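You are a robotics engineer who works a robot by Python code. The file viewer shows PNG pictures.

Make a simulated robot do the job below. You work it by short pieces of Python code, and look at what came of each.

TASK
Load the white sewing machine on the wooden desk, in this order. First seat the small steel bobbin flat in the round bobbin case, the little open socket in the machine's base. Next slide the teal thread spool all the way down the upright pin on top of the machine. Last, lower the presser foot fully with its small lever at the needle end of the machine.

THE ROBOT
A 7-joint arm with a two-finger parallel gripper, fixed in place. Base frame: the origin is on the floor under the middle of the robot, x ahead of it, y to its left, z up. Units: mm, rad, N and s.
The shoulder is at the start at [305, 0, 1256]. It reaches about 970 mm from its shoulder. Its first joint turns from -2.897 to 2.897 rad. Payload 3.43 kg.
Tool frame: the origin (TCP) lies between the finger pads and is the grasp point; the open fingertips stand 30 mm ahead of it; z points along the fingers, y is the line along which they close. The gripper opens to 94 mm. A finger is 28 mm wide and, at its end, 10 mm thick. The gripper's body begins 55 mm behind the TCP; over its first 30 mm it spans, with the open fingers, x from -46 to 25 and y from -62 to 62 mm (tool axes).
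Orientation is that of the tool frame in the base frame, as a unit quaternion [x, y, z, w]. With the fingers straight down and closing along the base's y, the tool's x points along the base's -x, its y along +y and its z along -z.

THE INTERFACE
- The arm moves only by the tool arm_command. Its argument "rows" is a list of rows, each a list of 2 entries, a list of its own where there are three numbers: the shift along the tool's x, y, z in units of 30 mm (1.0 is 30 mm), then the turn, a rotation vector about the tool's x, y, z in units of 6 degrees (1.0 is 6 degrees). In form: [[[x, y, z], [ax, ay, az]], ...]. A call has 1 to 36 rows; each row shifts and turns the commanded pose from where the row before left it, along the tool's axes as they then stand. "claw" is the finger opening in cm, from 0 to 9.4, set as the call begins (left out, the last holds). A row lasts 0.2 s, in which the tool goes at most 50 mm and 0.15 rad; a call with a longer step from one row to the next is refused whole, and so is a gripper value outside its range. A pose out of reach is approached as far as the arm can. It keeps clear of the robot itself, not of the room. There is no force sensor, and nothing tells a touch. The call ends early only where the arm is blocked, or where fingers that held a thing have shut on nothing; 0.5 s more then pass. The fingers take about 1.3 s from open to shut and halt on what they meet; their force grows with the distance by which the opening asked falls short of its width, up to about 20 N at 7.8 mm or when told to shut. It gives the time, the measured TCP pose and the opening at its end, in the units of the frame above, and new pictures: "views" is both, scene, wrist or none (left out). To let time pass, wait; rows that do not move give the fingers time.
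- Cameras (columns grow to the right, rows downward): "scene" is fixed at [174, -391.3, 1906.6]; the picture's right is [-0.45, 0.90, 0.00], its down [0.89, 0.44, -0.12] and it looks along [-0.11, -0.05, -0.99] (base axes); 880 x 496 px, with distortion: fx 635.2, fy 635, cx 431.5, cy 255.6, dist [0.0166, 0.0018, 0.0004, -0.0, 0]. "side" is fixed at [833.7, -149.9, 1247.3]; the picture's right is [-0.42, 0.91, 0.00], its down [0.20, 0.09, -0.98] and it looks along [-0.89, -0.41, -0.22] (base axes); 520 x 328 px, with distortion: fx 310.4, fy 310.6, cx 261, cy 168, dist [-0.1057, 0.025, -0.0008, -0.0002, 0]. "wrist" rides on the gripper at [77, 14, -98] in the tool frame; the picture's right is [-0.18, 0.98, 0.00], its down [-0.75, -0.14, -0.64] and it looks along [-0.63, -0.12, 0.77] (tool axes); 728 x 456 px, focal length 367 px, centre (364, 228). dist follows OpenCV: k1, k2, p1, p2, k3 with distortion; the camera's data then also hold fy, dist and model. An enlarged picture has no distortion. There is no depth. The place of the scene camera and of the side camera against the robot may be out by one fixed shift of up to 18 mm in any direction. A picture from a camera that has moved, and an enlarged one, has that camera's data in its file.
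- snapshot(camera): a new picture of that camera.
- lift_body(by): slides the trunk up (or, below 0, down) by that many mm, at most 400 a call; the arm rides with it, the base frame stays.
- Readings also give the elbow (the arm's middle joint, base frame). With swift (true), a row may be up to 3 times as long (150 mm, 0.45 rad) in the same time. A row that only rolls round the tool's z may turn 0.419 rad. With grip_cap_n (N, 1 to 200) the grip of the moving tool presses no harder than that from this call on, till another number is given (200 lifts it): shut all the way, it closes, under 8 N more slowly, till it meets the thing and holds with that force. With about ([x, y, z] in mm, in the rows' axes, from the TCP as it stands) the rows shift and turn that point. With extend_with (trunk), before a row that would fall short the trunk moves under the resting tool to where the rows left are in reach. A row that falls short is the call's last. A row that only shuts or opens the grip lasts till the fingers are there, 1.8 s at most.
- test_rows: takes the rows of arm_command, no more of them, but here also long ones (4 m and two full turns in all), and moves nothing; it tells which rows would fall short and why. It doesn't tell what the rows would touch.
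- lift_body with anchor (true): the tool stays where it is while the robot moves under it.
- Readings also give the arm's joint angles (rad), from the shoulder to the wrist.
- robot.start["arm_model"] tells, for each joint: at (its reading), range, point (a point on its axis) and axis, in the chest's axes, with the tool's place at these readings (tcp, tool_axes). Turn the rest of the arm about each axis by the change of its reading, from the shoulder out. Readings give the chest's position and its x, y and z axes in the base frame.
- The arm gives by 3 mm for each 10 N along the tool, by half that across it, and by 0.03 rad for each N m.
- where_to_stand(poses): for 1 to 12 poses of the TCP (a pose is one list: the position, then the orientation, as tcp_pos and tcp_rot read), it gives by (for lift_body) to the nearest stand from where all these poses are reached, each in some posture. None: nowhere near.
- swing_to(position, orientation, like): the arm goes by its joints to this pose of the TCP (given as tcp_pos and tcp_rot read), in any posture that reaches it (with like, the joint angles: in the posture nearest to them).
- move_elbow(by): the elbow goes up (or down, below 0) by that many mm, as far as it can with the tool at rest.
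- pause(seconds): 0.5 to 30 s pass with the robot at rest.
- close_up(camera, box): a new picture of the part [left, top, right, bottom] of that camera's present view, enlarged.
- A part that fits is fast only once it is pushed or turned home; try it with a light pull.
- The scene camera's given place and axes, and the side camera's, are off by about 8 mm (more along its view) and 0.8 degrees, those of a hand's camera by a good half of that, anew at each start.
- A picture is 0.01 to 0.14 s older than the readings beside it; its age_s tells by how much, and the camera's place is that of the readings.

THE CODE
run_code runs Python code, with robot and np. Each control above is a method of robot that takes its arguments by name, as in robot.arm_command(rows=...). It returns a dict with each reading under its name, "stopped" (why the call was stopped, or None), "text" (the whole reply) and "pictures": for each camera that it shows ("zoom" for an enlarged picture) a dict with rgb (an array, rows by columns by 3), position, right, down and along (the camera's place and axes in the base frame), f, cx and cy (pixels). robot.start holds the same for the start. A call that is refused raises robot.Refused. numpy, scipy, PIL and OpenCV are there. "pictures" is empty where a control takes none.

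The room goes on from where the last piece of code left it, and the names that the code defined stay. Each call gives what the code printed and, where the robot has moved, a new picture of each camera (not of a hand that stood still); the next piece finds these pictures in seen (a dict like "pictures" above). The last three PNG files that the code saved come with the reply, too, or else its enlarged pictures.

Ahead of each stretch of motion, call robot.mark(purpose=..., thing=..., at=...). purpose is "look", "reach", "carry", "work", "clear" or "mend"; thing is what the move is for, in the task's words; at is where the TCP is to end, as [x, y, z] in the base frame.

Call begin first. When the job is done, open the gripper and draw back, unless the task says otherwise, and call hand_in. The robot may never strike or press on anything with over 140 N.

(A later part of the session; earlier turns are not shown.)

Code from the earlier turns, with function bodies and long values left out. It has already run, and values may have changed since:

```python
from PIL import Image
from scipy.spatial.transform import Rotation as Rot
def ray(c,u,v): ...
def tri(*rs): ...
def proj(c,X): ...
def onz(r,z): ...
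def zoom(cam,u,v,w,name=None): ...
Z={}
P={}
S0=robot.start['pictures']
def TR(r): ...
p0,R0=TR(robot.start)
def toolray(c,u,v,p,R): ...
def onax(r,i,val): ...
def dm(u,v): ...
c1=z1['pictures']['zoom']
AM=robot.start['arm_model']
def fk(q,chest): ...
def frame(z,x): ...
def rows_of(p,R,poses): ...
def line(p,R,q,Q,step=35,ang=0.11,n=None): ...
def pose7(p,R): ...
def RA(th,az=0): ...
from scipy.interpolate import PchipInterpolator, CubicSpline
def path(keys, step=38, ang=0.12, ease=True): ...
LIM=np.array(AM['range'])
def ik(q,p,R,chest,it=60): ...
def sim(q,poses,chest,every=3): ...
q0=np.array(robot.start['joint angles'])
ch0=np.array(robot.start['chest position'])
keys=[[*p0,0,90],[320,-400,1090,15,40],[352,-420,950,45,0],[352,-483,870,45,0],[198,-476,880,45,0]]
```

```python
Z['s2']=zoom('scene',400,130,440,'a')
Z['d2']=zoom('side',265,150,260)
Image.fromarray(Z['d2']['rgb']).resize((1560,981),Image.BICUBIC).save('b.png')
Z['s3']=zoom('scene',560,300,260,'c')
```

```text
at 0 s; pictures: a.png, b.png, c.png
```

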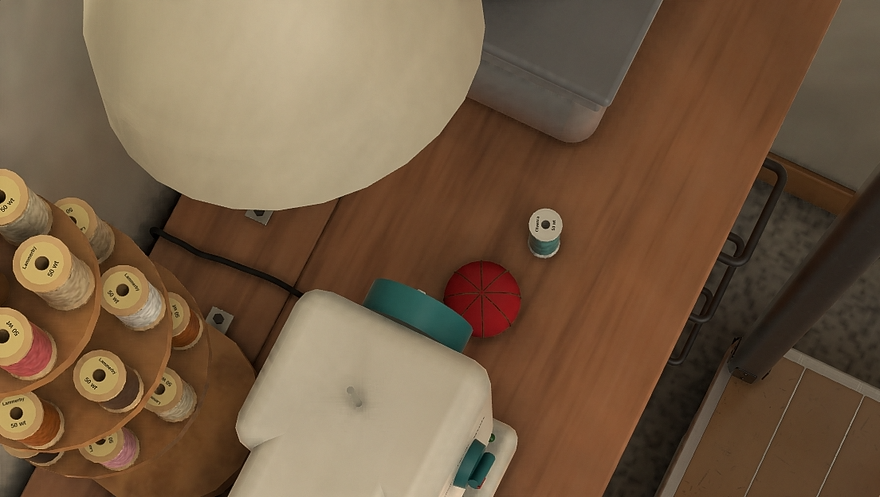

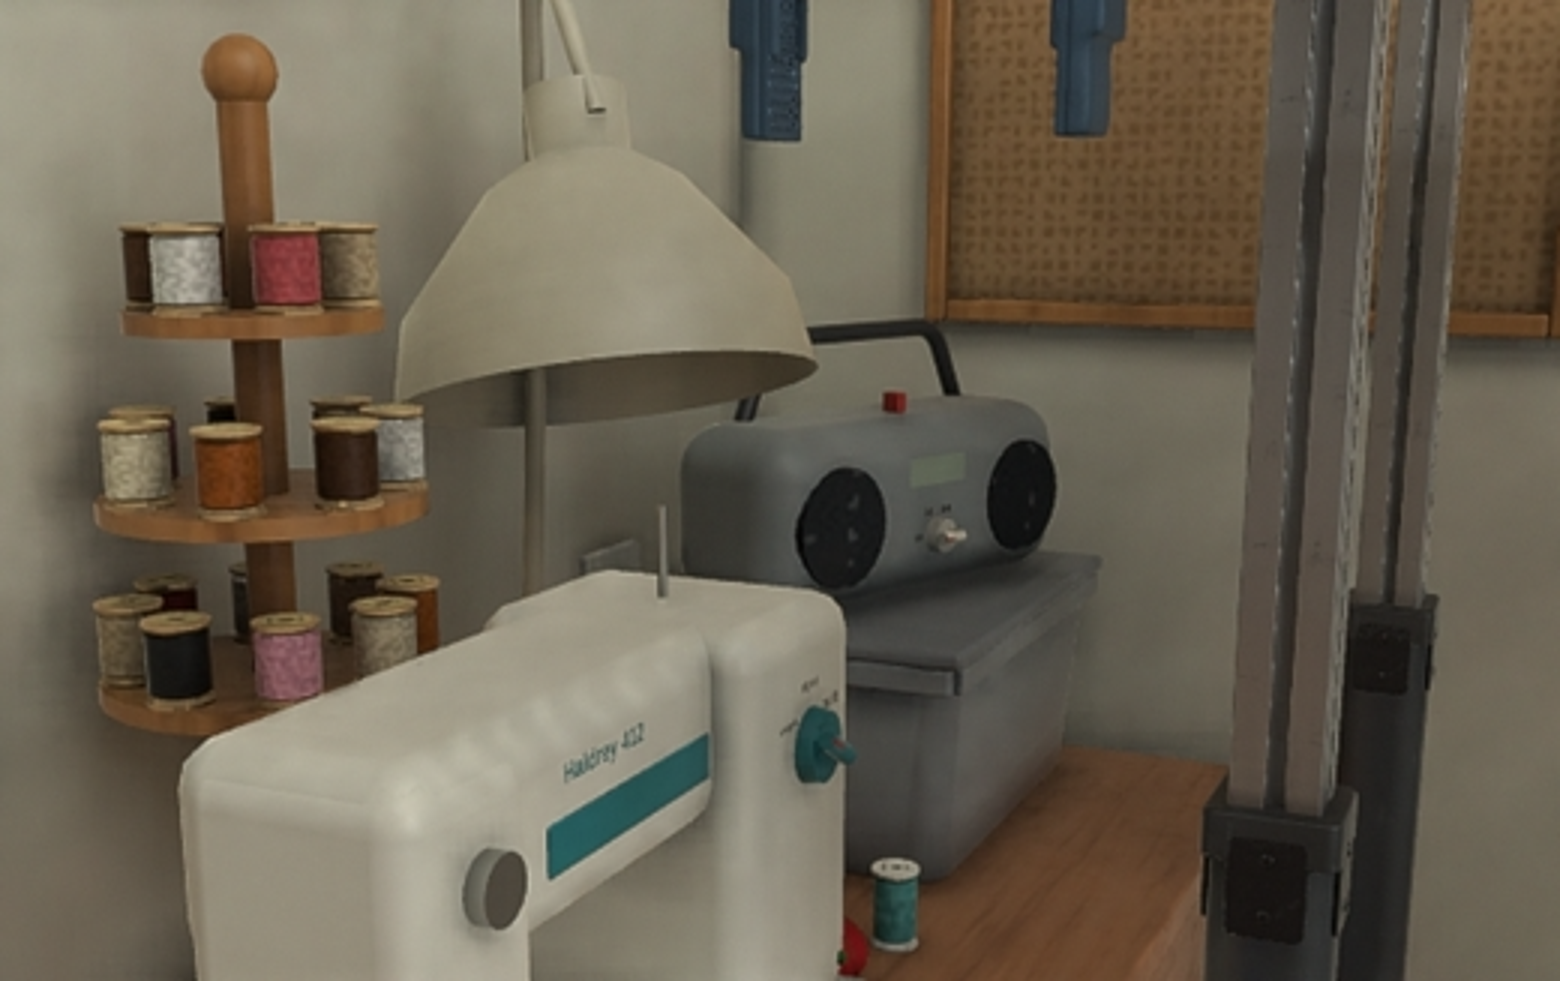

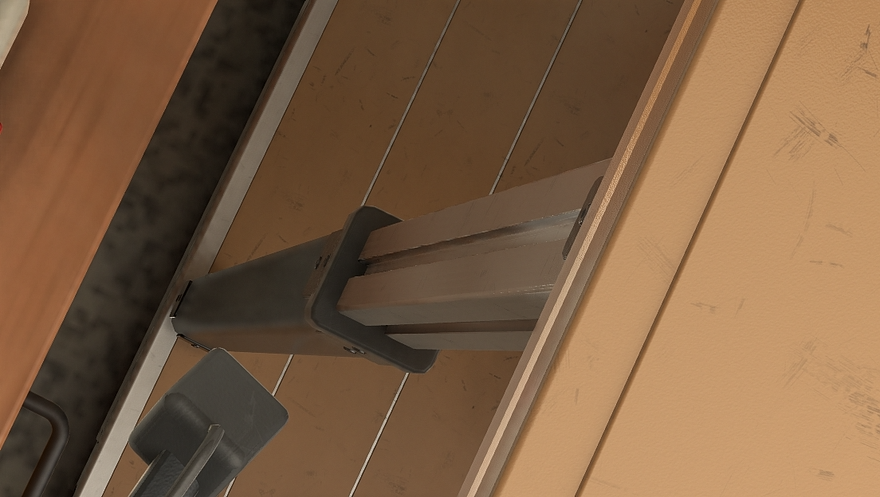

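```python
def d2(u,v): return ray(Z['d2'],(u+.5)/3-.5,(v+.5)/3-.5)
s2=lambda u,v: ray(Z['s2'],u,v)
X,e=tri(d2(607,388),s2(284,20));print('lamp',X,e,211/3/Z['d2']['f']*((X-Z['d2']['position'])@Z['d2']['along']))
print('boxcorner',tri(d2(957,672),s2(607,105)))
print('rack',tri(d2(240,68),ray(S0['scene'],127,118)))
print('cushion',onz(s2(482,299),800),onz(s2(521,299),800))
print('wheel',onz(s2(378,279),980),onz(s2(474,327),980),onz(s2(463,351),980))
print('pillar',onz(s2(310,290),1040),onz(s2(488,375),1040),onz(s2(238,430),1040))
print('desk edge',onz(s2(840,0),778),onz(s2(603,496),778))
print('post',[onz(ray(Z['s3'],u,v),970) for u,v in [(362,207),(310,322),(425,374)]])
def seg_pts(a,b,n=12): return a+(b-a)*np.linspace(0,1,n)[:,None]
def dbox(Pts,lo,hi): return np.linalg.norm(np.maximum(0,np.maximum(np.array(lo)-Pts,Pts-np.array(hi))),axis=1)
OB={'post':([45,-280,0],[95,-232,1700]),'pillar':([10,-630,778],[120,-478,1052]),'dial':([30,-480,960],[72,-458,1000]),'arm':([100,-610,910],[370,-498,1052]),'wheel':([-20,-600,930],[10,-510,1025]),'pin':([60,-558,1050],[68,-550,1098]),'base':([0,-648,778],[405,-455,839]),'box':([-700,-800,778],[-270,-510,960]),'lamp':([-260,-800,1120],[-20,-570,1400])}
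def clear(q,chest):
    pts=fk(q,chest)[0]
    Pt=np.vstack([seg_pts(pts[1],pts[3],25),seg_pts(pts[3],pts[4]),seg_pts(pts[4],pts[5],20),seg_pts(pts[5],pts[5]+(pts[7]-pts[5])*0.6)])
    return {k:dbox(Pt,*v).min() for k,v in OB.items()}
rng=np.random.default_rng(0)
for dz in (-100,-150,-200,-250):
  for th,az in [(0,0),(20,-45),(30,-45),(45,-45),(45,-30),(30,-60)]:
    R=RA(th,az);p=np.array([-180,-519,808])-R[:,2]*15
    best=None
    for t in range(14):
        qq=np.array([1.8,1.6,rng.uniform(0,2.5),1.0,rng.uniform(0,2.8),1.4,0])
        qq,e=ik(qq,p,R,ch0+[0,0,dz],40)
        if e<1e-3:
            c=clear(qq,ch0+[0,0,dz]);m=min(c.values())
            if best is None or m>best[0]:best=(m,qq,c)
    if best: print(dz,th,az,round(best[0]),best[1],fk(best[1],ch0+[0,0,dz])[0][3].round(0),{k:round(v) for k,v in best[2].items() if v<130})
    else: print(dz,th,az,None)
```

```text
lamp [-129.16 -695.24 1130.61] [np.float64(3.5645392629497197), np.float64(3.5645392629497286)] 128.44715474843835
boxcorner (array([-252.98, -507.79,  941.93]), [np.float64(2.955082880148873), np.float64(2.955082880148795)])
rack (array([ 118.3 , -750.34, 1304.72]), [np.float64(0.5398096085995723), np.float64(0.5398096085996527)])
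cushion [-101.66 -548.95  800.  ] [-117.17 -517.75  800.  ]
wheel [ -35.91 -599.97  980.  ] [ -34.97 -519.06  980.  ] [ -14.97 -518.2   980.  ]
pillar [   5.93 -625.48 1040.  ] [   4.77 -486.8  1040.  ] [ 116.26 -624.09 1040.  ]
desk edge [-514.66 -380.05  778.  ] [   6.53 -374.43  778.  ]
post [array([  44.34, -282.26,  970.  ]), array([  99.35, -281.13,  970.  ]), array([  97.43, -227.18,  970.  ])]
-100 0 0 57 [1.98 1.61 2.15 0.88 1.14 1.17 1.96] [ 117. -360. 1153.] {'post': 57, 'pillar': 63, 'dial': 114, 'arm': 120, 'wheel': 81, 'pin': 121, 'box': 90, 'lamp': 99}
-100 20 -45 50 [1.82 1.71 2.2  1.31 1.53 0.76 2.31] [ 175. -383. 1191.] {'post': 110, 'pillar': 50, 'dial': 96, 'arm': 106, 'wheel': 74, 'pin': 113, 'box': 114, 'lamp': 126}
-100 30 -45 71 [1.94 1.88 2.54 1.46 1.74 0.39 1.85] [ 142. -360. 1250.] {'post': 76, 'pillar': 71, 'dial': 103, 'wheel': 90, 'box': 127}
-100 45 -45 73 [1.92 1.87 2.57 1.6  2.68 0.5  0.97] [ 152. -366. 1243.] {'post': 87, 'pillar': 73, 'dial': 79, 'arm': 126, 'wheel': 103, 'base': 129}
-100 45 -30 87 [1.9  1.79 2.42 1.58 2.43 0.77 1.09] [ 152. -371. 1218.] {'post': 87, 'pillar': 88, 'dial': 98, 'wheel': 121}
-100 30 -60 43 [1.86 1.85 2.47 1.43 1.51 0.31 2.39] [ 168. -374. 1238.] {'post': 101, 'pillar': 43, 'dial': 82, 'arm': 113, 'wheel': 62, 'pin': 117}
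-150 0 0 44 [1.93 1.65 2.02 0.94 1.22 1.26 1.92] [ 131. -367. 1123.] {'post': 70, 'pillar': 44, 'dial': 94, 'arm': 99, 'wheel': 68, 'pin': 111, 'box': 90, 'lamp': 102}
-150 20 -45 63 [1.88 1.89 2.34 1.36 1.29 0.67 2.37] [ 161. -367. 1206.] {'post': 93, 'pillar': 63, 'dial': 106, 'arm': 125, 'wheel': 82, 'pin': 127, 'box': 114}
-150 30 -45 63 [1.87 1.94 2.41 1.5  1.67 0.49 1.97] [ 167. -364. 1223.] {'post': 97, 'pillar': 63, 'dial': 93, 'arm': 125, 'wheel': 86, 'box': 127}
-150 45 -45 76 [1.91 1.98 2.57 1.66 2.59 0.47 1.01] [ 157. -355. 1237.] {'post': 86, 'pillar': 76, 'dial': 80, 'arm': 129, 'wheel': 105, 'base': 129}
-150 45 -30 87 [ 1.64  0.96  1.27  1.64 -0.31 -1.4  -0.96] [ 245. -335.  885.] {'post': 94, 'pillar': 99, 'dial': 87, 'arm': 124, 'wheel': 130, 'base': 100}
-150 30 -60 25 [ 1.7   1.78  2.14  1.48 -1.5  -0.58 -0.68] [ 222. -393. 1171.] {'pillar': 25, 'dial': 58, 'arm': 71, 'wheel': 53, 'pin': 101}
-200 0 0 47 [1.94 1.78 2.12 0.96 1.07 1.26 1.94] [ 130. -361. 1119.] {'post': 67, 'pillar': 47, 'dial': 95, 'arm': 103, 'wheel': 70, 'pin': 116, 'box': 90, 'lamp': 103}
-200 20 -45 50 [1.82 1.92 2.21 1.38 1.32 0.78 2.39] [ 182. -370. 1172.] {'post': 111, 'pillar': 50, 'dial': 92, 'arm': 106, 'wheel': 75, 'pin': 120, 'box': 114}
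-200 30 -45 73 [1.93 2.08 2.53 1.53 1.42 0.41 2.1 ] [ 156. -338. 1226.] {'post': 79, 'pillar': 73, 'dial': 99, 'wheel': 92, 'box': 127}
-200 45 -45 81 [1.91 2.09 2.57 1.7  2.48 0.42 1.06] [ 162. -339. 1229.] {'post': 84, 'pillar': 82, 'dial': 81, 'wheel': 107, 'base': 129}
-200 45 -30 86 [1.81 1.94 2.27 1.68 2.25 0.81 1.28] [ 185. -369. 1178.] {'post': 110, 'pillar': 86, 'dial': 87, 'arm': 118, 'wheel': 120}
-200 30 -60 37 [1.79 2.   2.35 1.51 1.31 0.43 2.57] [ 196. -365. 1199.] {'post': 121, 'pillar': 37, 'dial': 71, 'arm': 98, 'wheel': 61, 'pin': 117}
-250 0 0 31 [1.91 1.8  1.98 0.96 1.14 1.38 1.92] [ 139. -363. 1081.] {'post': 76, 'pillar': 31, 'dial': 72, 'arm': 86, 'wheel': 57, 'pin': 112, 'box': 90, 'lamp': 105}
-250 20 -45 31 [1.72 1.86 1.94 1.39 1.45 1.   2.39] [ 210. -382. 1107.] {'pillar': 31, 'dial': 62, 'arm': 70, 'wheel': 62, 'pin': 109, 'box': 114}
-250 30 -45 61 [ 1.81  2.09  2.31  1.54 -1.72 -0.57 -0.97] [ 191. -347. 1184.] {'post': 104, 'pillar': 61, 'dial': 84, 'arm': 117, 'wheel': 86, 'box': 127}
-250 45 -45 74 [1.82 2.14 2.42 1.72 2.24 0.45 1.34] [ 192. -340. 1199.] {'post': 96, 'pillar': 80, 'dial': 74, 'arm': 122, 'wheel': 107, 'base': 129}
-250 45 -30 86 [1.78 2.02 2.22 1.7  2.14 0.81 1.36] [ 197. -360. 1162.] {'post': 106, 'pillar': 89, 'dial': 86, 'arm': 118, 'wheel': 123}
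-250 30 -60 35 [1.74 2.05 2.24 1.52 1.25 0.52 2.63] [ 214. -361. 1170.] {'post': 129, 'pillar': 35, 'dial': 63, 'arm': 89, 'wheel': 60, 'pin': 117}
at 0 s; pictures: none, as the robot has not moved
```

```python
OB.update({'pillar':([0,-630,778],[120,-478,1052]),'wheel':([-36,-600,930],[5,-515,1025]),'box':([-700,-800,778],[-250,-505,960]),'post':([44,-282,0],[99,-227,1700])})
for dz in (-150,-200):
  for az in (0,-15):
    print(dz,az)
    ch=ch0+[0,0,dz];ps=p0+[0,0,dz]
    keys=[[*ps,0,90],[330,-405,1000,15,35],[355,-445,920,45,az],[352,-483,870,45,az],[198,-476,880,45,az]]
    q=sim(q0,path(keys),ch)
```

```text
-150 0
0 [ 259. -360. 1123.] [0.66 1.82 1.07 2.18 1.07 1.82 0.23] 0.0 elb [ 590. -266. 1224.] wr [ 259. -360. 1328.]
3 [ 290. -376. 1076.] [0.64 1.69 1.13 2.22 1.23 1.89 0.61] 0.0 elb [ 605. -266. 1172.] wr [ 279. -371. 1281.]
6 [ 316. -392. 1032.] [0.6  1.6  1.2  2.28 1.44 1.92 0.98] 0.0 elb [ 617. -259. 1134.] wr [ 291. -370. 1234.]
9 [ 334. -409.  991.] [0.54 1.53 1.3  2.36 1.7  1.87 1.34] 0.0 elb [ 633. -241. 1103.] wr [ 303. -356. 1187.]
12 [ 345. -419.  968.] [0.44 1.49 1.39 2.49 2.01 1.74 1.61] 0.0 elb [ 653. -208. 1083.] wr [ 318. -321. 1146.]
15 [ 354. -436.  936.] [0.28 1.39 1.57 2.56 2.4  1.48 1.88] 0.0 elb [ 676. -149. 1037.] wr [ 351. -295. 1084.]
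18 [ 325. -483.  871.] [0.39 1.28 1.72 2.41 2.62 1.41 1.9 ] 0.0 elb [ 647. -182.  986.] wr [ 325. -338. 1016.]
21 [ 216. -477.  878.] [0.71 1.24 1.67 2.39 2.66 1.66 1.73] 0.0 elb [ 568. -279.  971.] wr [ 216. -333. 1023.]
22 [ 198. -476.  880.] [0.77 1.23 1.66 2.38 2.66 1.7  1.7 ] 0.0 elb [ 551. -293.  970.] wr [ 198. -331. 1025.]
-150 -15
0 [ 260. -360. 1122.] [0.66 1.82 1.08 2.18 1.07 1.82 0.24] 0.0 elb [ 589. -266. 1224.] wr [ 258. -360. 1327.]
3 [ 293. -378. 1070.] [0.63 1.69 1.14 2.23 1.25 1.89 0.63] 0.0 elb [ 605. -266. 1171.] wr [ 278. -371. 1274.]
6 [ 319. -395. 1025.] [0.59 1.6  1.22 2.29 1.47 1.91 1.02] 0.0 elb [ 619. -257. 1132.] wr [ 291. -369. 1226.]
9 [ 334. -410.  989.] [0.53 1.54 1.3  2.37 1.72 1.85 1.38] 0.0 elb [ 635. -237. 1104.] wr [ 305. -354. 1184.]
12 [ 344. -418.  971.] [0.42 1.49 1.37 2.48 1.96 1.71 1.71] 0.0 elb [ 657. -201. 1081.] wr [ 326. -323. 1152.]
15 [ 352. -427.  953.] [0.25 1.39 1.47 2.54 2.19 1.45 2.07] 0.0 elb [ 680. -139. 1038.] wr [ 367. -298. 1112.]
18 [ 354. -474.  881.] [0.2  1.24 1.66 2.4  2.41 1.18 2.33] 0.0 elb [ 670. -115.  972.] wr [ 391. -334. 1026.]
21 [ 254. -480.  875.] [0.47 1.17 1.65 2.4  2.57 1.38 2.14] 0.0 elb [ 616. -205.  946.] wr [ 292. -340. 1020.]
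23 [ 198. -476.  880.] [0.65 1.15 1.62 2.4  2.61 1.5  2.04] 0.0 elb [ 575. -254.  941.] wr [ 236. -336. 1025.]
-200 0
0 [ 259. -360. 1077.] [0.66 1.82 1.07 2.17 1.06 1.82 0.24] 0.0 elb [ 589. -265. 1176.] wr [ 259. -360. 1282.]
3 [ 290. -376. 1052.] [0.64 1.72 1.08 2.19 1.18 1.92 0.62] 0.0 elb [ 601. -267. 1137.] wr [ 279. -371. 1257.]
6 [ 316. -392. 1024.] [0.62 1.65 1.11 2.23 1.36 1.97 0.99] 0.0 elb [ 612. -262. 1105.] wr [ 291. -370. 1226.]
9 [ 334. -409.  993.] [0.57 1.57 1.16 2.32 1.59 1.94 1.35] 0.0 elb [ 626. -249. 1075.] wr [ 303. -356. 1188.]
12 [ 345. -419.  971.] [0.47 1.51 1.22 2.45 1.87 1.83 1.64] 0.0 elb [ 648. -218. 1048.] wr [ 318. -321. 1149.]
15 [ 354. -436.  936.] [0.32 1.38 1.38 2.56 2.24 1.59 1.94] 0.0 elb [ 671. -162.  989.] wr [ 351. -295. 1084.]
18 [ 325. -483.  871.] [0.41 1.27 1.56 2.43 2.49 1.52 1.96] 0.0 elb [ 644. -191.  940.] wr [ 325. -338. 1016.]
21 [ 216. -477.  878.] [0.74 1.27 1.53 2.42 2.54 1.74 1.75] 0.0 elb [ 563. -292.  941.] wr [ 216. -333. 1023.]
22 [ 198. -476.  880.] [0.8  1.27 1.52 2.41 2.54 1.78 1.73] 0.0 elb [ 547. -306.  942.] wr [ 198. -331. 1025.]
-200 -15
0 [ 260. -360. 1076.] [0.66 1.82 1.07 2.17 1.07 1.82 0.24] 0.0 elb [ 589. -266. 1176.] wr [ 258. -360. 1281.]
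3 [ 293. -378. 1047.] [0.64 1.72 1.09 2.19 1.2  1.92 0.63] 0.0 elb [ 601. -267. 1136.] wr [ 278. -371. 1252.]
6 [ 319. -395. 1018.] [0.61 1.64 1.12 2.24 1.39 1.97 1.02] 0.0 elb [ 613. -261. 1104.] wr [ 291. -369. 1220.]
9 [ 334. -410.  991.] [0.56 1.57 1.17 2.33 1.6  1.93 1.4 ] 0.0 elb [ 628. -246. 1074.] wr [ 305. -354. 1186.]
12 [ 344. -418.  974.] [0.46 1.5  1.2  2.44 1.83 1.81 1.74] 0.0 elb [ 650. -214. 1044.] wr [ 327. -323. 1155.]
15 [ 352. -427.  954.] [0.31 1.37 1.26 2.53 2.05 1.58 2.11] 0.0 elb [ 673. -158.  988.] wr [ 367. -298. 1113.]
18 [ 354. -474.  881.] [0.24 1.19 1.47 2.42 2.29 1.33 2.4 ] 0.0 elb [ 661. -128.  910.] wr [ 391. -334. 1026.]
21 [ 254. -480.  875.] [0.52 1.17 1.48 2.43 2.45 1.5  2.18] 0.0 elb [ 609. -220.  902.] wr [ 292. -340. 1020.]
23 [ 198. -476.  880.] [0.69 1.17 1.47 2.42 2.49 1.6  2.06] 0.0 elb [ 568. -270.  906.] wr [ 236. -336. 1025.]
at 0 s; pictures: none, as the robot has not moved
```

```python
Z['w0b']=zoom('wrist',235,50,130)
Z['sf0']=zoom('side',290,72,87)
for k in ('w0','w0b','wl','wr','sf','sf0'): Z[k]['pose']=(p0,R0);Z[k]['open']=94.1
robot.mark(purpose='reach',thing='steel bobbin',at=[352,-483,875])
r=robot.lift_body(by=-150);print(r['text'])
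p1,R1=TR(r)
def zz(key,cam,X,w,r):
    c=robot.snapshot(camera=cam)['pictures'][cam] if cam=='wrist' else S0[cam]
    u,v=proj(c,X) if len(X)==3 else X
    W,H={'scene':(880,496),'side':(520,328),'wrist':(728,456)}[cam];h=w*H/W
    u=np.clip(u,w/2,W-w/2);v=np.clip(v,h/2,H-h/2)
    Z[key]=zoom(cam,float(u),float(v),w);Z[key]['pose']=TR(r);Z[key]['open']=r['opening'];Z[key]['cam']=cam
    return Z[key]
def show(*keys):
    for k,n in zip(keys,'abc'): Image.fromarray(Z[k]['rgb']).save(n+'.png')
zz('w1','wrist',P['bob']+[-20,-20,0],160,r)
show('w0b','sf0','w1')
c=Z['w1'];print(R1.T@(c['position']-p1),R1.T@c['right'],R1.T@c['down'],R1.T@c['along'])
```

```text
clock: 2.5
tcp_pos: [254.3, -356.4, 1132.1]
tcp_rot: [0.001, 1.0, 0.001, -0.001]
opening: 94.1
joint angles: [0.668, 1.85, 1.061, 2.161, 1.042, 1.808, 0.176]
elbow: [584.3, -262.1, 1236.3]
trunk travel left (down, up): [-221.0, 269.0]
chest position: [306.7, -1.4, 1103.7]
chest axes: [[1.0, 0.0, -0.0012], [0.0, 1.0, 0.0006], [0.0012, -0.0006, 1.0]]
[ 78.42  14.44 -97.61] [-0.18  0.98  0.  ] [-0.75 -0.14 -0.64] [-0.63 -0.12  0.77]
at 2 s; pictures: scene, wrist, side, a.png, b.png, c.png
```

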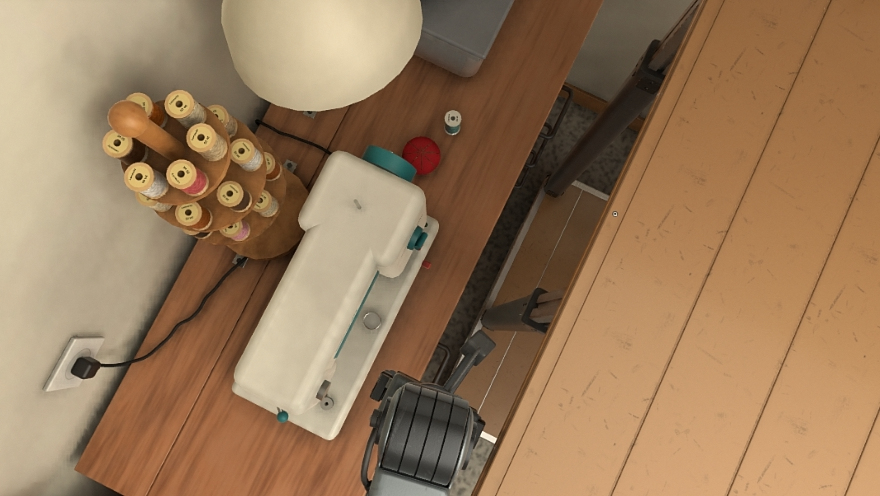

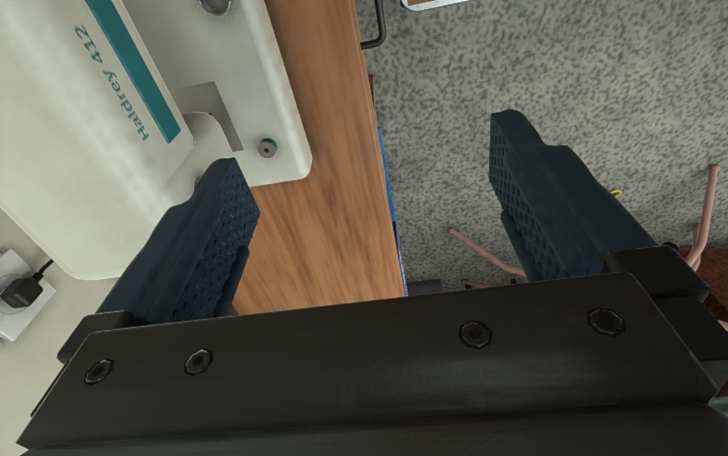

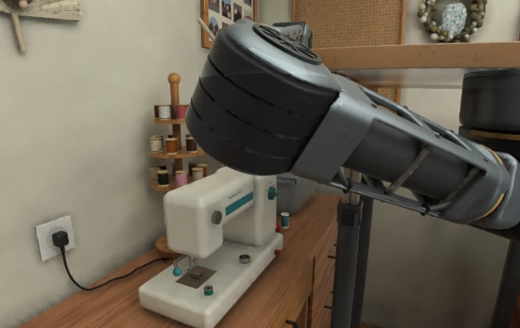

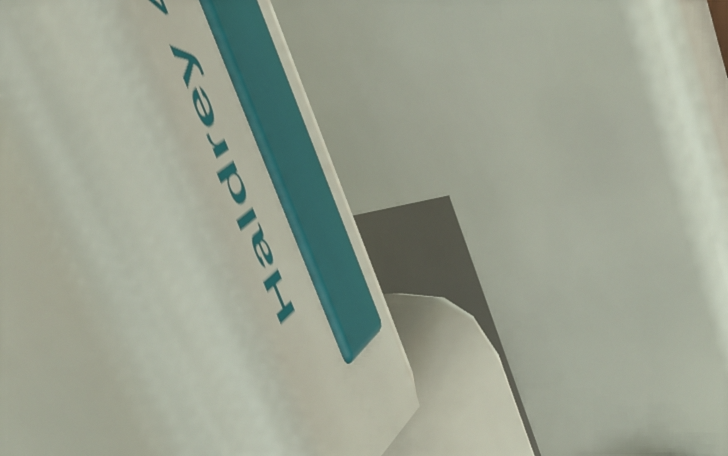

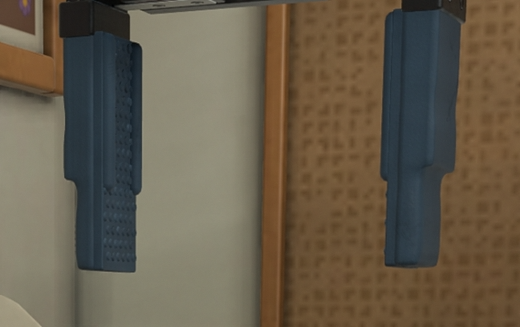

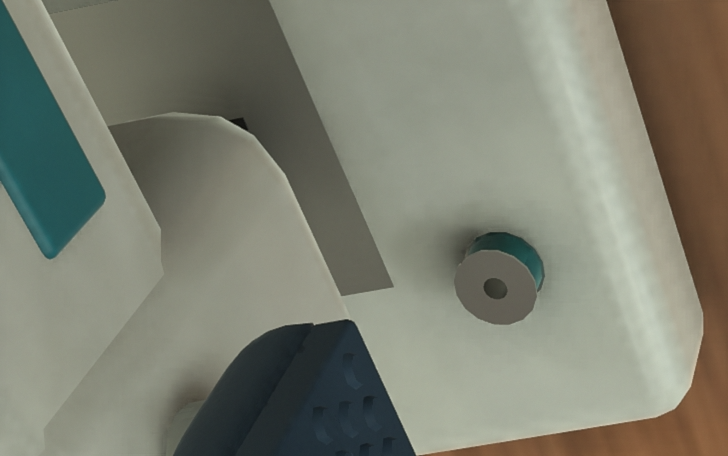

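```python
zz('w1b','wrist',[200,50],160,r)
print(Z['w1']['position'])
keys=[[*p1,0,90],[325,-400,1005,15,38],[352,-440,915,45,0]]
ps=path(keys);rows=rows_of(p1,RA(0,90),ps)
t=robot.test_rows(rows=rows+rows_of(*ps[-1],line(*ps[-1],np.array([352,-483,860.]),RA(45))+line(np.array([352,-483,860.]),RA(45),np.array([198,-476,870.]),RA(45))));print(len(rows),t['text'])
show('w1b')
```

```text
[ 176.1 -342.  1229.9]
17 every row is in reach
at 2 s; pictures: scene, wrist, side, a.png
```

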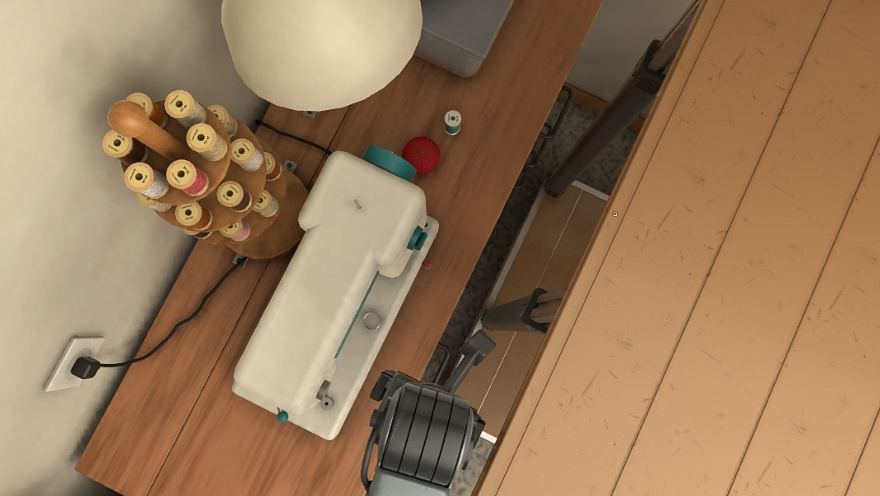

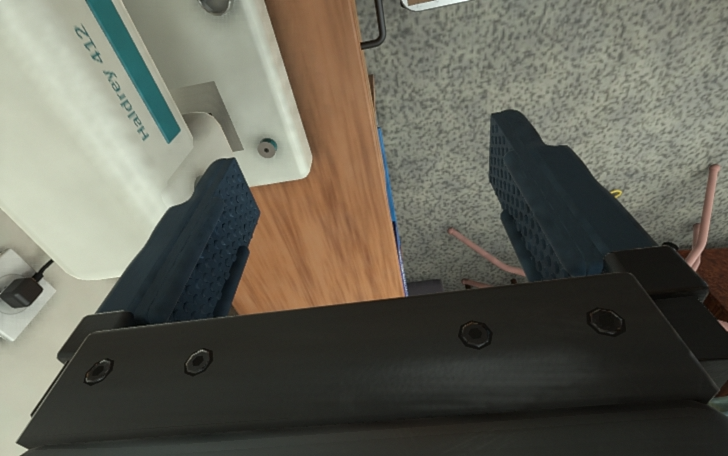

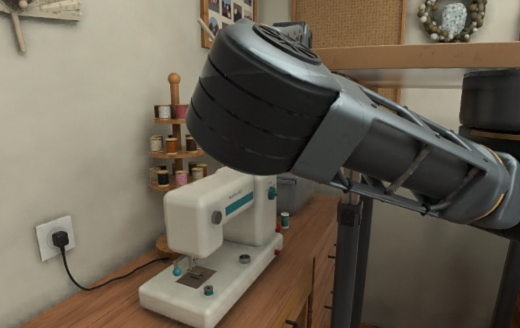

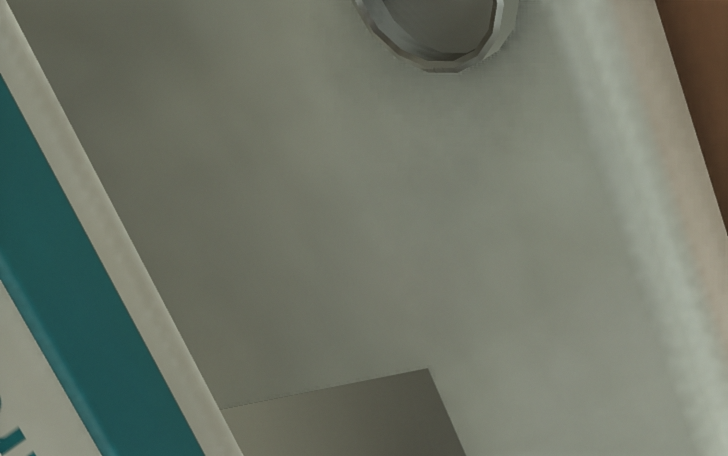

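```python
cmd=[p1.copy(),RA(0,90)]
LOG=[]
def go(poses,**kw):
    global r
    rows=rows_of(cmd[0],cmd[1],poses)
    r=robot.arm_command(rows=rows,**kw)
    cmd[0],cmd[1]=poses[-1][0].copy(),poses[-1][1].copy()
    p,R=TR(r);LOG.append((cmd[0].copy(),cmd[1].copy(),r))
    print('stopped',r['stopped'],'tcp',p,'err',p-cmd[0],'rot err deg',np.degrees(Rot.from_matrix(R@cmd[1].T).as_rotvec()),'open',r['opening'],'q',r['joint angles'],'elbow',r['elbow'],'trunk',r['trunk travel left (down, up)'],'t',r['clock'])
    return r
go(ps,claw=4.4)
zz('w2','wrist',P['bob'],200,r)
zz('d2f','side',cmd[0]+[0,-25,-30],100,r)
zz('s2f','scene',cmd[0]+[0,-25,-30],147,r)
show('w2','d2f','s2f')
```

```text
stopped None tcp [ 349.4 -440.5  914.7] err [-2.6 -0.5 -0.3] rot err deg [-0.    0.14  0.12] open 44.2 q [0.297, 1.543, 1.717, 2.546, 2.484, 1.325, 1.735] elbow [681.0, -156.4, 1087.5] trunk [-221.0, 269.0] t 7.1
at 7 s; pictures: scene, wrist, side, a.png, b.png, c.png
```

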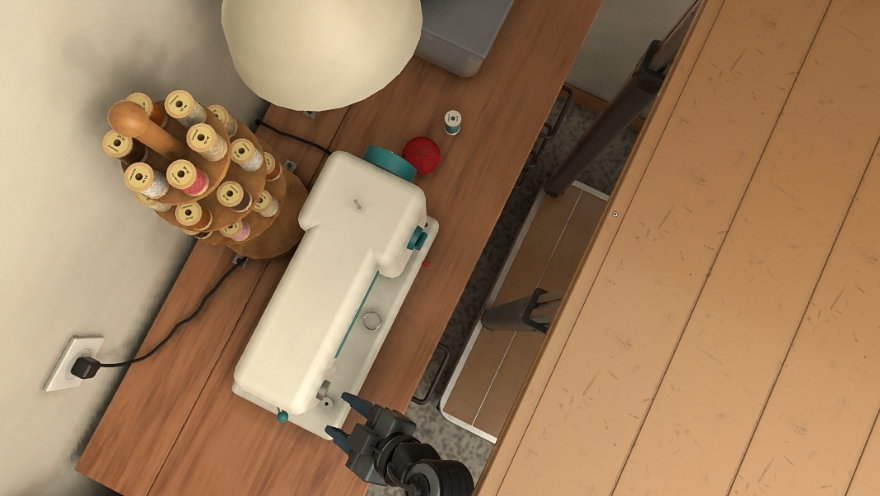

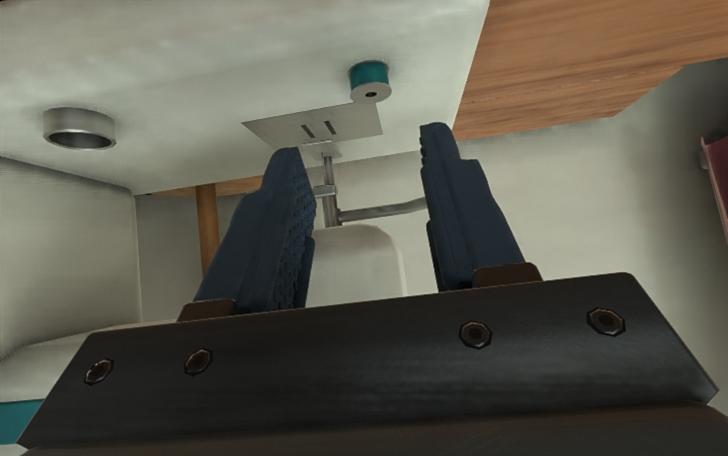

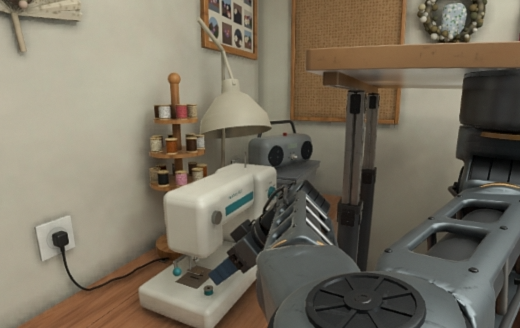

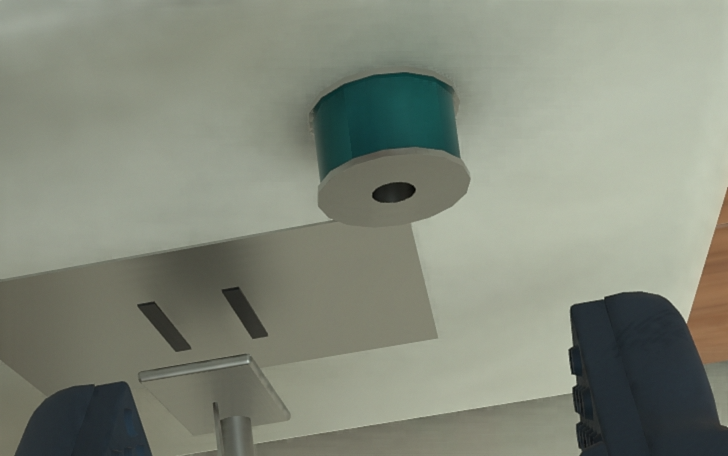

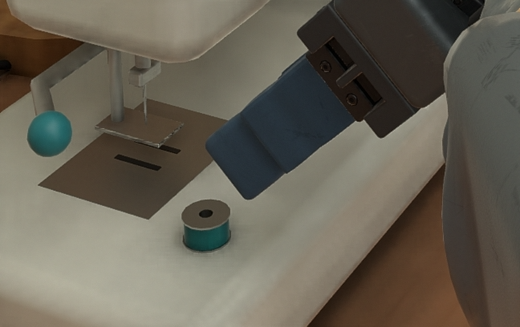

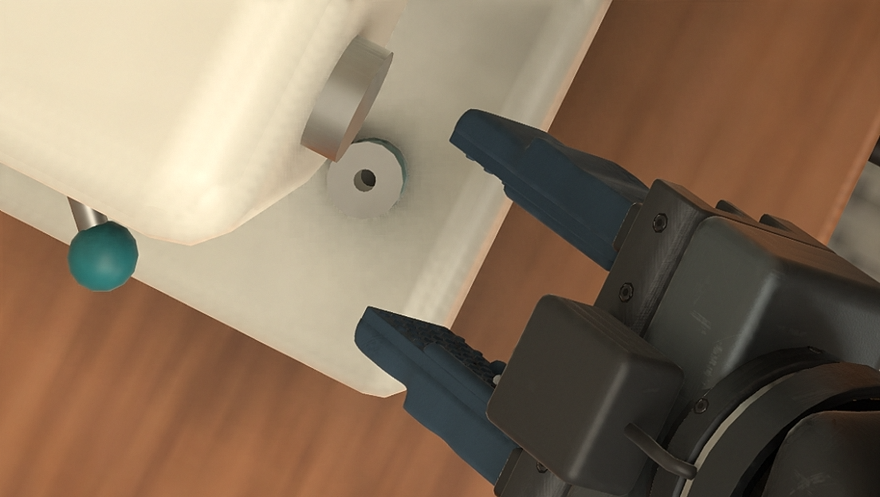

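```python
zz('w2c','wrist',[80,130],122,r)
zz('w2p','wrist',[290,150],122,r)
zz('w2l','wrist',[380,180],160,r)
zz('d2g','side',[215,272],60,r)
zz('d2h','side',[195,275],60,r)
Image.fromarray(np.hstack([Z['w2c']['rgb'],Z['w2p']['rgb']])).save('a.png')
Image.fromarray(Z['w2l']['rgb']).save('b.png')
Image.fromarray(np.hstack([Z['d2g']['rgb'],Z['d2h']['rgb']])).resize((2080,654),Image.BICUBIC).save('c.png')
```

```text
at 7 s; pictures: a.png, b.png
```

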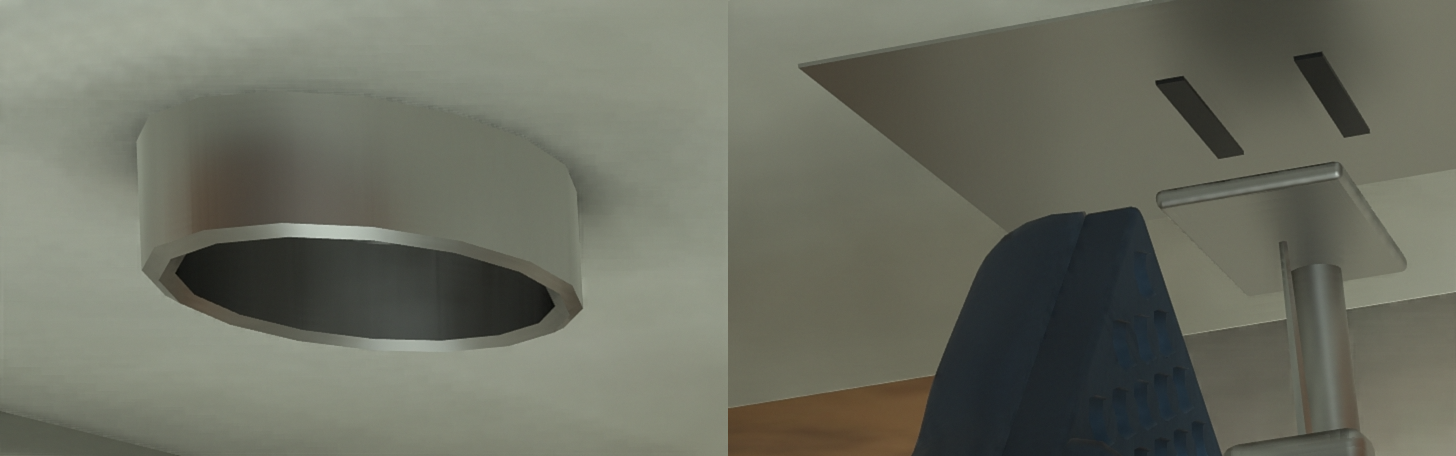

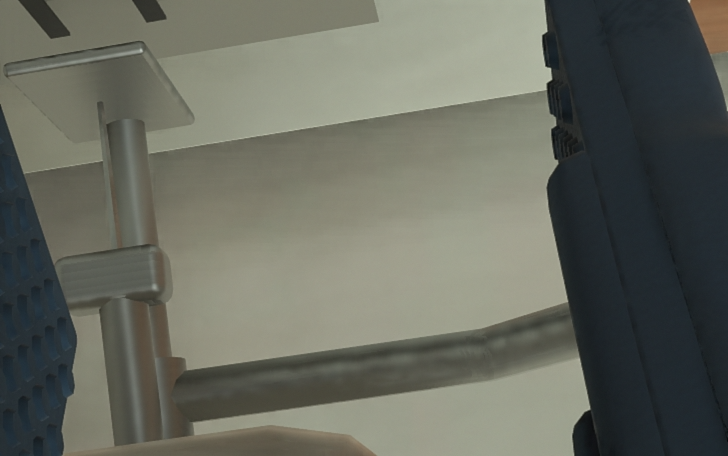

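```python
from scipy.optimize import least_squares
Z['c1']=c1
for k in Z:
    if 'cam' not in Z[k]:
        Z[k]['cam']='wrist' if k[0]=='w' else ('scene' if abs(Z[k]['position'][2]-1906.6)<1 else 'side')
h=lambda u:(u+.5)/3-.5
OBS={'bob':[('sb',434,256),('db',266,144),('w0',441,151),('w1',495.5,288.5),('w2',393.5,192),('s2f',365,180),('d2f',206,213.5)],
'case':[('sc',440,257),('dc',257,144),('w2c',372,288,4)],
'plA':[('w0',339,156),('w1',394,287),('db',172,153),('d2f',148,219)],
'plB':[('w0b',449.5,195.5),('w1b',429,368.5),('w2p',71,67),('dc',24,267)],
'plC':[('w2',438,338),('d2f',38,185),('dl',177,279),('w2l',379,21)],
'lab':[('w0b',348,362,2),('w1',52,257,2),('c1',421,211,2),('dm',h(861),h(283),2)],
'knob':[('sb',433,147,1.5),('dm',h(818),h(340),1.5),('w0',282,220,1.5)],
'spool':[('ss',448,207),('ds',259,110)],
'pintop':[('sp',418,213),('dp',260,94)],
'pinbot':[('sp',453,272),('dp',262,230)],
'ball':[('sl',436,262),('dl',196,195),('w0',285,399,2)]}
# finger corners: (picture, u, v, sign x, sign y, sigma)
FOBS=[('wl',433,25,1,-1,3),('wl',505,181,-1,-1,3),('wr',270,42,1,1,3),('wr',264,203,-1,1,4),('w2',571,305,1,1,3),('w2p',409,207,1,-1,3),
('sf0',101,271,-1,-1,1.5),('sf0',136,271,1,-1,1.5),('sf0',385,266,-1,1,1.5),('s2f',449,140,-1,-1,1.5),('s2f',369,306,-1,1,1.5)]
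TOBS={}  # points fixed in the tool frame
F0={'scene':635.2,'side':310.4,'wrist':367.}
def pk(c): return tuple(np.round(c['pose'][0],1))
def unpack(x):
    d={'scene':x[0:6],'side':x[6:12],'wrist':x[12:18],'shift':x[18:21],'fg':x[21:24]};i=24
    d['pose']={};d['pt']={};d['tp']={}
    for k in PK: d['pose'][k]=x[i:i+6];i+=6
    for k in OBS: d['pt'][k]=x[i:i+3];i+=3
    for k in TOBS: d['tp'][k]=x[i:i+3];i+=3
    return d
def tpose(c,d):
    p,R=c['pose'];e=d['pose'].get(pk(c),np.zeros(6))
    return p+e[:3],Rot.from_rotvec(np.radians(e[3:])).as_matrix()@R
def fix(c,d):
    c=dict(c);A=np.column_stack([c['right'],c['down'],c['along']]);e=d[c['cam']]
    pos=c['position']+A@e[:3];A=A@Rot.from_rotvec(np.radians(e[3:])).as_matrix()
    if c['cam']=='wrist':
        p,R=c['pose'];q,Q=tpose(c,d);pos=q+Q@R.T@(pos-p);A=Q@R.T@A
    else: pos=pos+d['shift']
    c['position']=pos;c['right'],c['down'],c['along']=A.T;return c
EXTRA=[]
def res(x,verbose=False):
    d=unpack(x);o=[];C={}
    def g(k):
        if k not in C:C[k]=fix(Z[k],d)
        return C[k]
    def add(nm,k,X,u,v,s):
        c=g(k);e=(proj(c,X)-[u,v])*F0[c['cam']]/c['f']/(0.25*s);o.extend(e)
        if verbose and np.abs(e).max()>1.3:print('  ',nm,k,e)
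    for nm,ob in OBS.items():
        for t in ob: add(nm,t[0],d['pt'][nm],t[1],t[2],t[3] if len(t)>3 else 1)
    for nm,ob in TOBS.items():
        for t in ob:
            p,R=tpose(Z[t[0]],d);add(nm,t[0],p+R@d['tp'][nm],t[1],t[2],t[3] if len(t)>3 else 1)
    for k,u,v,sx,sy,s in FOBS:
        p,R=tpose(Z[k],d);add('f',k,p+R@np.array([sx*(14+d['fg'][0]),sy*(Z[k]['open']/2+d['fg'][1]),30+d['fg'][2]]),u,v,s)
    for k in('scene','side'):o.extend(d[k]/[5,5,9,.5,.5,.5])
    o.extend(d['wrist']/[3,3,5,.3,.3,.3]);o.extend(d['shift']/9);o.extend(d['fg']/[.5,1.5,.4])
    for e in d['pose'].values():o.extend(e/[.7,.7,.7,.12,.12,.12])
    T=d['pt'];o.extend([(T['plA'][2]-T['plB'][2])/.2,(T['plA'][2]-T['plC'][2])/.2]);o.extend((T['pintop']-T['pinbot'])[:2]/.1)
    for f in EXTRA:o.extend(f(d,g))
    return np.array(o)
def ba():
    global PK,D,COV
    used={t[0] for ob in list(OBS.values())+list(TOBS.values()) for t in ob}|{t[0] for t in FOBS}
    PK=sorted({pk(Z[k]) for k in used if 'pose' in Z[k]})
    x=np.r_[np.zeros(24+6*len(PK)),np.concatenate([tri(*[ray(Z[t[0]],t[1],t[2]) for t in ob])[0] for ob in OBS.values()]+[tri(*[toolray(Z[t[0]],t[1],t[2],*Z[t[0]]['pose']) for t in ob])[0] for ob in TOBS.values()])]
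    s=least_squares(res,x);D=unpack(s.x);res(s.x,True)
    SD=unpack(np.sqrt(np.diag(np.linalg.inv(s.jac.T@s.jac))))
    print('cost',2*s.cost,'dof',len(s.fun)-len(x))
    for k in('scene','side','wrist','shift','fg'):print(k,D[k])
    for k,v in D['pose'].items():print(np.array(k),v)
    for n in('pt','tp'):
        for k,v in D[n].items():print(k,v,SD[n][k])
ba()
```

```text
knob dm [1.34 0.44]
   f wl [3.38 0.88]
   f wl [2.5  0.05]
   f wr [2.47 2.39]
   f wr [ 1.6  -0.17]
   f w2 [-3.07 -1.55]
   f w2p [-4.34 -1.48]
   f s2f [ 1.29 -1.35]
cost 89.5314924607728 dof 69
scene [-0.74  1.98  1.65 -0.44 -0.12  0.13]
side [ 1.54  1.34 10.61  0.06 -0.46 -0.01]
wrist [ 0.24  2.37  4.67  0.15 -0.15 -0.33]
shift [-4.04  1.21 -8.99]
fg [-0.39  1.11 -0.15]
[ 254.1 -357.5 1280.9] [-0.04 -0.05  0.13 -0.04 -0.   -0.02]
[ 254.3 -356.4 1132.1] [-0.25 -0.44  0.12 -0.06  0.01 -0.02]
[ 349.4 -440.5  914.7] [ 0.31  0.48 -0.19  0.05  0.04 -0.03]
bob [ 355.43 -490.87  850.85] [0.64 0.78 0.87]
case [ 204.51 -485.31  850.04] [1.02 0.93 1.1 ]
plA [ 355.5  -520.9   839.83] [0.72 0.86 0.97]
plB [ 275.34 -520.88  839.81] [0.7  0.8  0.96]
plC [ 355.74 -580.76  839.87] [0.73 1.09 0.98]
lab [ 269.35 -495.86 1000.28] [0.61 0.76 1.05]
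knob [ 315.13 -485.2   994.81] [0.64 0.7  1.01]
spool [-169.08 -519.87  827.71] [3.42 2.32 3.01]
pintop [  69.06 -552.42 1088.95] [1.58 1.36 1.33]
pinbot [  69.07 -552.42 1044.02] [1.58 1.36 1.37]
ball [ 393.8  -537.63  897.49] [0.76 0.87 1.02]
at 7 s; pictures: none, as the robot has not moved
```

```python
np.set_printoptions(precision=3,suppress=True)
for k in ('wl','w1','w2'):
    c=Z[k];p,R=c['pose'];print(k,R.T@(c['position']-p),R.T@c['right'],R.T@c['down'],R.T@c['along'])
np.set_printoptions(precision=2,suppress=True)
for k,u,v,sx,sy,s in FOBS:
    c=fix(Z[k],D);p,R=tpose(Z[k],D)
    print(k,sx,sy,onax(toolray(c,u,v,p,R),*( (2,30) if c['cam']!='side' else (0,14*sx))))
for rr in (robot.start,r):
    ch=np.array(rr['chest position']);pts,Q,_=fk(rr['joint angles'],ch);print(pts[7]-rr['tcp_pos'],ch)
```

```text
wl [ 78.224  13.944 -98.044] [-0.184  0.983 -0.001] [-0.754 -0.141 -0.642] [-0.631 -0.118  0.767]
w1 [ 78.424  14.439 -97.615] [-0.182  0.983  0.002] [-0.754 -0.138 -0.642] [-0.631 -0.119  0.766]
w2 [ 77.233  15.622 -98.224] [-0.185  0.983 -0.001] [-0.752 -0.142 -0.643] [-0.632 -0.118  0.766]
wl 1 -1 [ 13.98 -49.09  30.  ]
wl -1 -1 [-13.55 -49.03  30.  ]
wr 1 1 [14.32 47.52 30.  ]
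wr -1 1 [-13.68  47.56  30.  ]
w2 1 1 [12.94 23.99 30.  ]
w2p 1 -1 [ 12.87 -22.18  30.  ]
sf0 -1 -1 [-14.   -48.2   30.18]
sf0 1 -1 [ 14.   -47.88  29.58]
sf0 -1 1 [-14.    48.32  29.86]
s2f -1 -1 [-13.85 -22.22  30.  ]
s2f -1 1 [-12.99  23.84  30.  ]
[-1.37 -0.76  3.16] [ 307.3   -2.7 1255.7]
[0.09 0.34 2.73] [ 306.8   -1.1 1103.6]
at 7 s; pictures: none, as the robot has not moved
```

```python
CT=np.array([77,14.4,-98.])
AT=Rot.from_matrix(np.array([Z[k]['pose'][1].T@np.column_stack([Z[k]['right'],Z[k]['down'],Z[k]['along']]) for k in ('wl','w1','w2')])).mean().as_matrix()
def campose(c):
    R=Rot.from_matrix(np.column_stack([c['right'],c['down'],c['along']])@AT.T).as_matrix()
    return c['position']-R@CT,R
mp={pk(Z[k]):campose(Z[k]) for k in ('wl','w1','w2')}
for k in Z:
    if 'pose' in Z[k]: Z[k]['pose']=mp[pk(Z[k])]
def zz(key,cam,X,w,r):
    cw=robot.snapshot(camera='wrist')['pictures']['wrist']
    c=dict(cw if cam=='wrist' else S0[cam]);c['cam']=cam;c['pose']=campose(cw)
    u,v=proj(fix(c,D),X) if len(X)==3 else X
    W,H={'scene':(880,496),'side':(520,328),'wrist':(728,456)}[cam];h=w*H/W
    u=np.clip(u,w/2,W-w/2);v=np.clip(v,h/2,H-h/2)
    Z[key]=zoom(cam,float(u),float(v),w);Z[key]['pose']=campose(cw);Z[key]['open']=r['opening'];Z[key]['cam']=cam
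    return Z[key]
ba()
print(np.degrees(Rot.from_matrix(tpose(Z['w2'],D)[1]@cmd[1].T).as_rotvec()))
```

```text
knob dm [1.37 0.62]
cost 17.16989568582396 dof 69
scene [ 0.07  2.02  1.54 -0.44 -0.08  0.33]
side [ 0.52  1.21 10.31 -0.03 -0.29  0.03]
wrist [ 0.74  1.33  4.62  0.08 -0.3  -0.25]
shift [-3.5   0.72 -8.44]
fg [-0.17  0.95 -0.1 ]
[ 252.8 -357.9 1280.9] [ 0.18  0.07  0.12 -0.01 -0.01  0.  ]
[ 252.8 -356.4 1131.7] [ 0.01 -0.31  0.12 -0.04 -0.    0.  ]
[ 350.7 -440.2  914.8] [-0.17  0.23 -0.19  0.05  0.02 -0.01]
bob [ 355.31 -491.1   850.1 ] [0.64 0.78 0.87]
case [ 204.46 -485.01  849.16] [1.02 0.94 1.1 ]
plA [ 355.37 -521.21  839.01] [0.72 0.86 0.97]
plB [ 275.1  -520.94  838.96] [0.7  0.8  0.96]
plC [ 355.34 -581.28  839.07] [0.73 1.1  0.98]
lab [ 269.04 -495.85  999.5 ] [0.61 0.76 1.05]
knob [ 314.98 -485.28  994.19] [0.64 0.7  1.01]
spool [-169.95 -518.38  826.27] [3.42 2.32 3.02]
pintop [  68.56 -551.81 1088.29] [1.58 1.36 1.33]
pinbot [  68.56 -551.81 1043.3 ] [1.58 1.36 1.37]
ball [ 393.72 -538.02  896.93] [0.76 0.87 1.02]
[-0.02  0.05  0.11]
at 7 s; pictures: none, as the robot has not moved
```

```python
cmd[0]=tpose(Z['w2'],D)[0].copy()
def ease(q,Q=None,n=6):
    p,R=cmd;Q=R if Q is None else Q;rv=Rot.from_matrix(R.T@Q).as_rotvec();q=np.array(q,float)
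    ts=(1-np.cos(np.pi*np.arange(1,n+1)/n))/2
    return [(p+(q-p)*t,R@Rot.from_rotvec(rv*t).as_matrix()) for t in ts]
g=D['pt']['bob']+[0,0,-7]-RA(45)@[14,0,30];print(g)
robot.mark(purpose='reach',thing='steel bobbin',at=g.tolist())
go(ease(g,n=6))
zz('w3','wrist',D['pt']['bob'],220,r)
zz('d3','side',D['pt']['bob'],60,r)
zz('s3f','scene',D['pt']['bob'],100,r)
print(Z['w3']['pose'][0])
show('w3','d3','s3f')
```

```text
[ 355.31 -479.78  874.21]
stopped None tcp [ 353.9 -478.7  875.8] err [-1.41  1.08  1.59] rot err deg [-0.    0.14  0.12] open 44.2 q [0.342, 1.485, 1.798, 2.41, 2.567, 1.25, 1.773] elbow [670.0, -170.8, 1061.9] trunk [-221.0, 269.0] t 8.6
[ 352.93 -479.78  875.7 ]
at 9 s; pictures: scene, wrist, side, a.png, b.png, c.png
```

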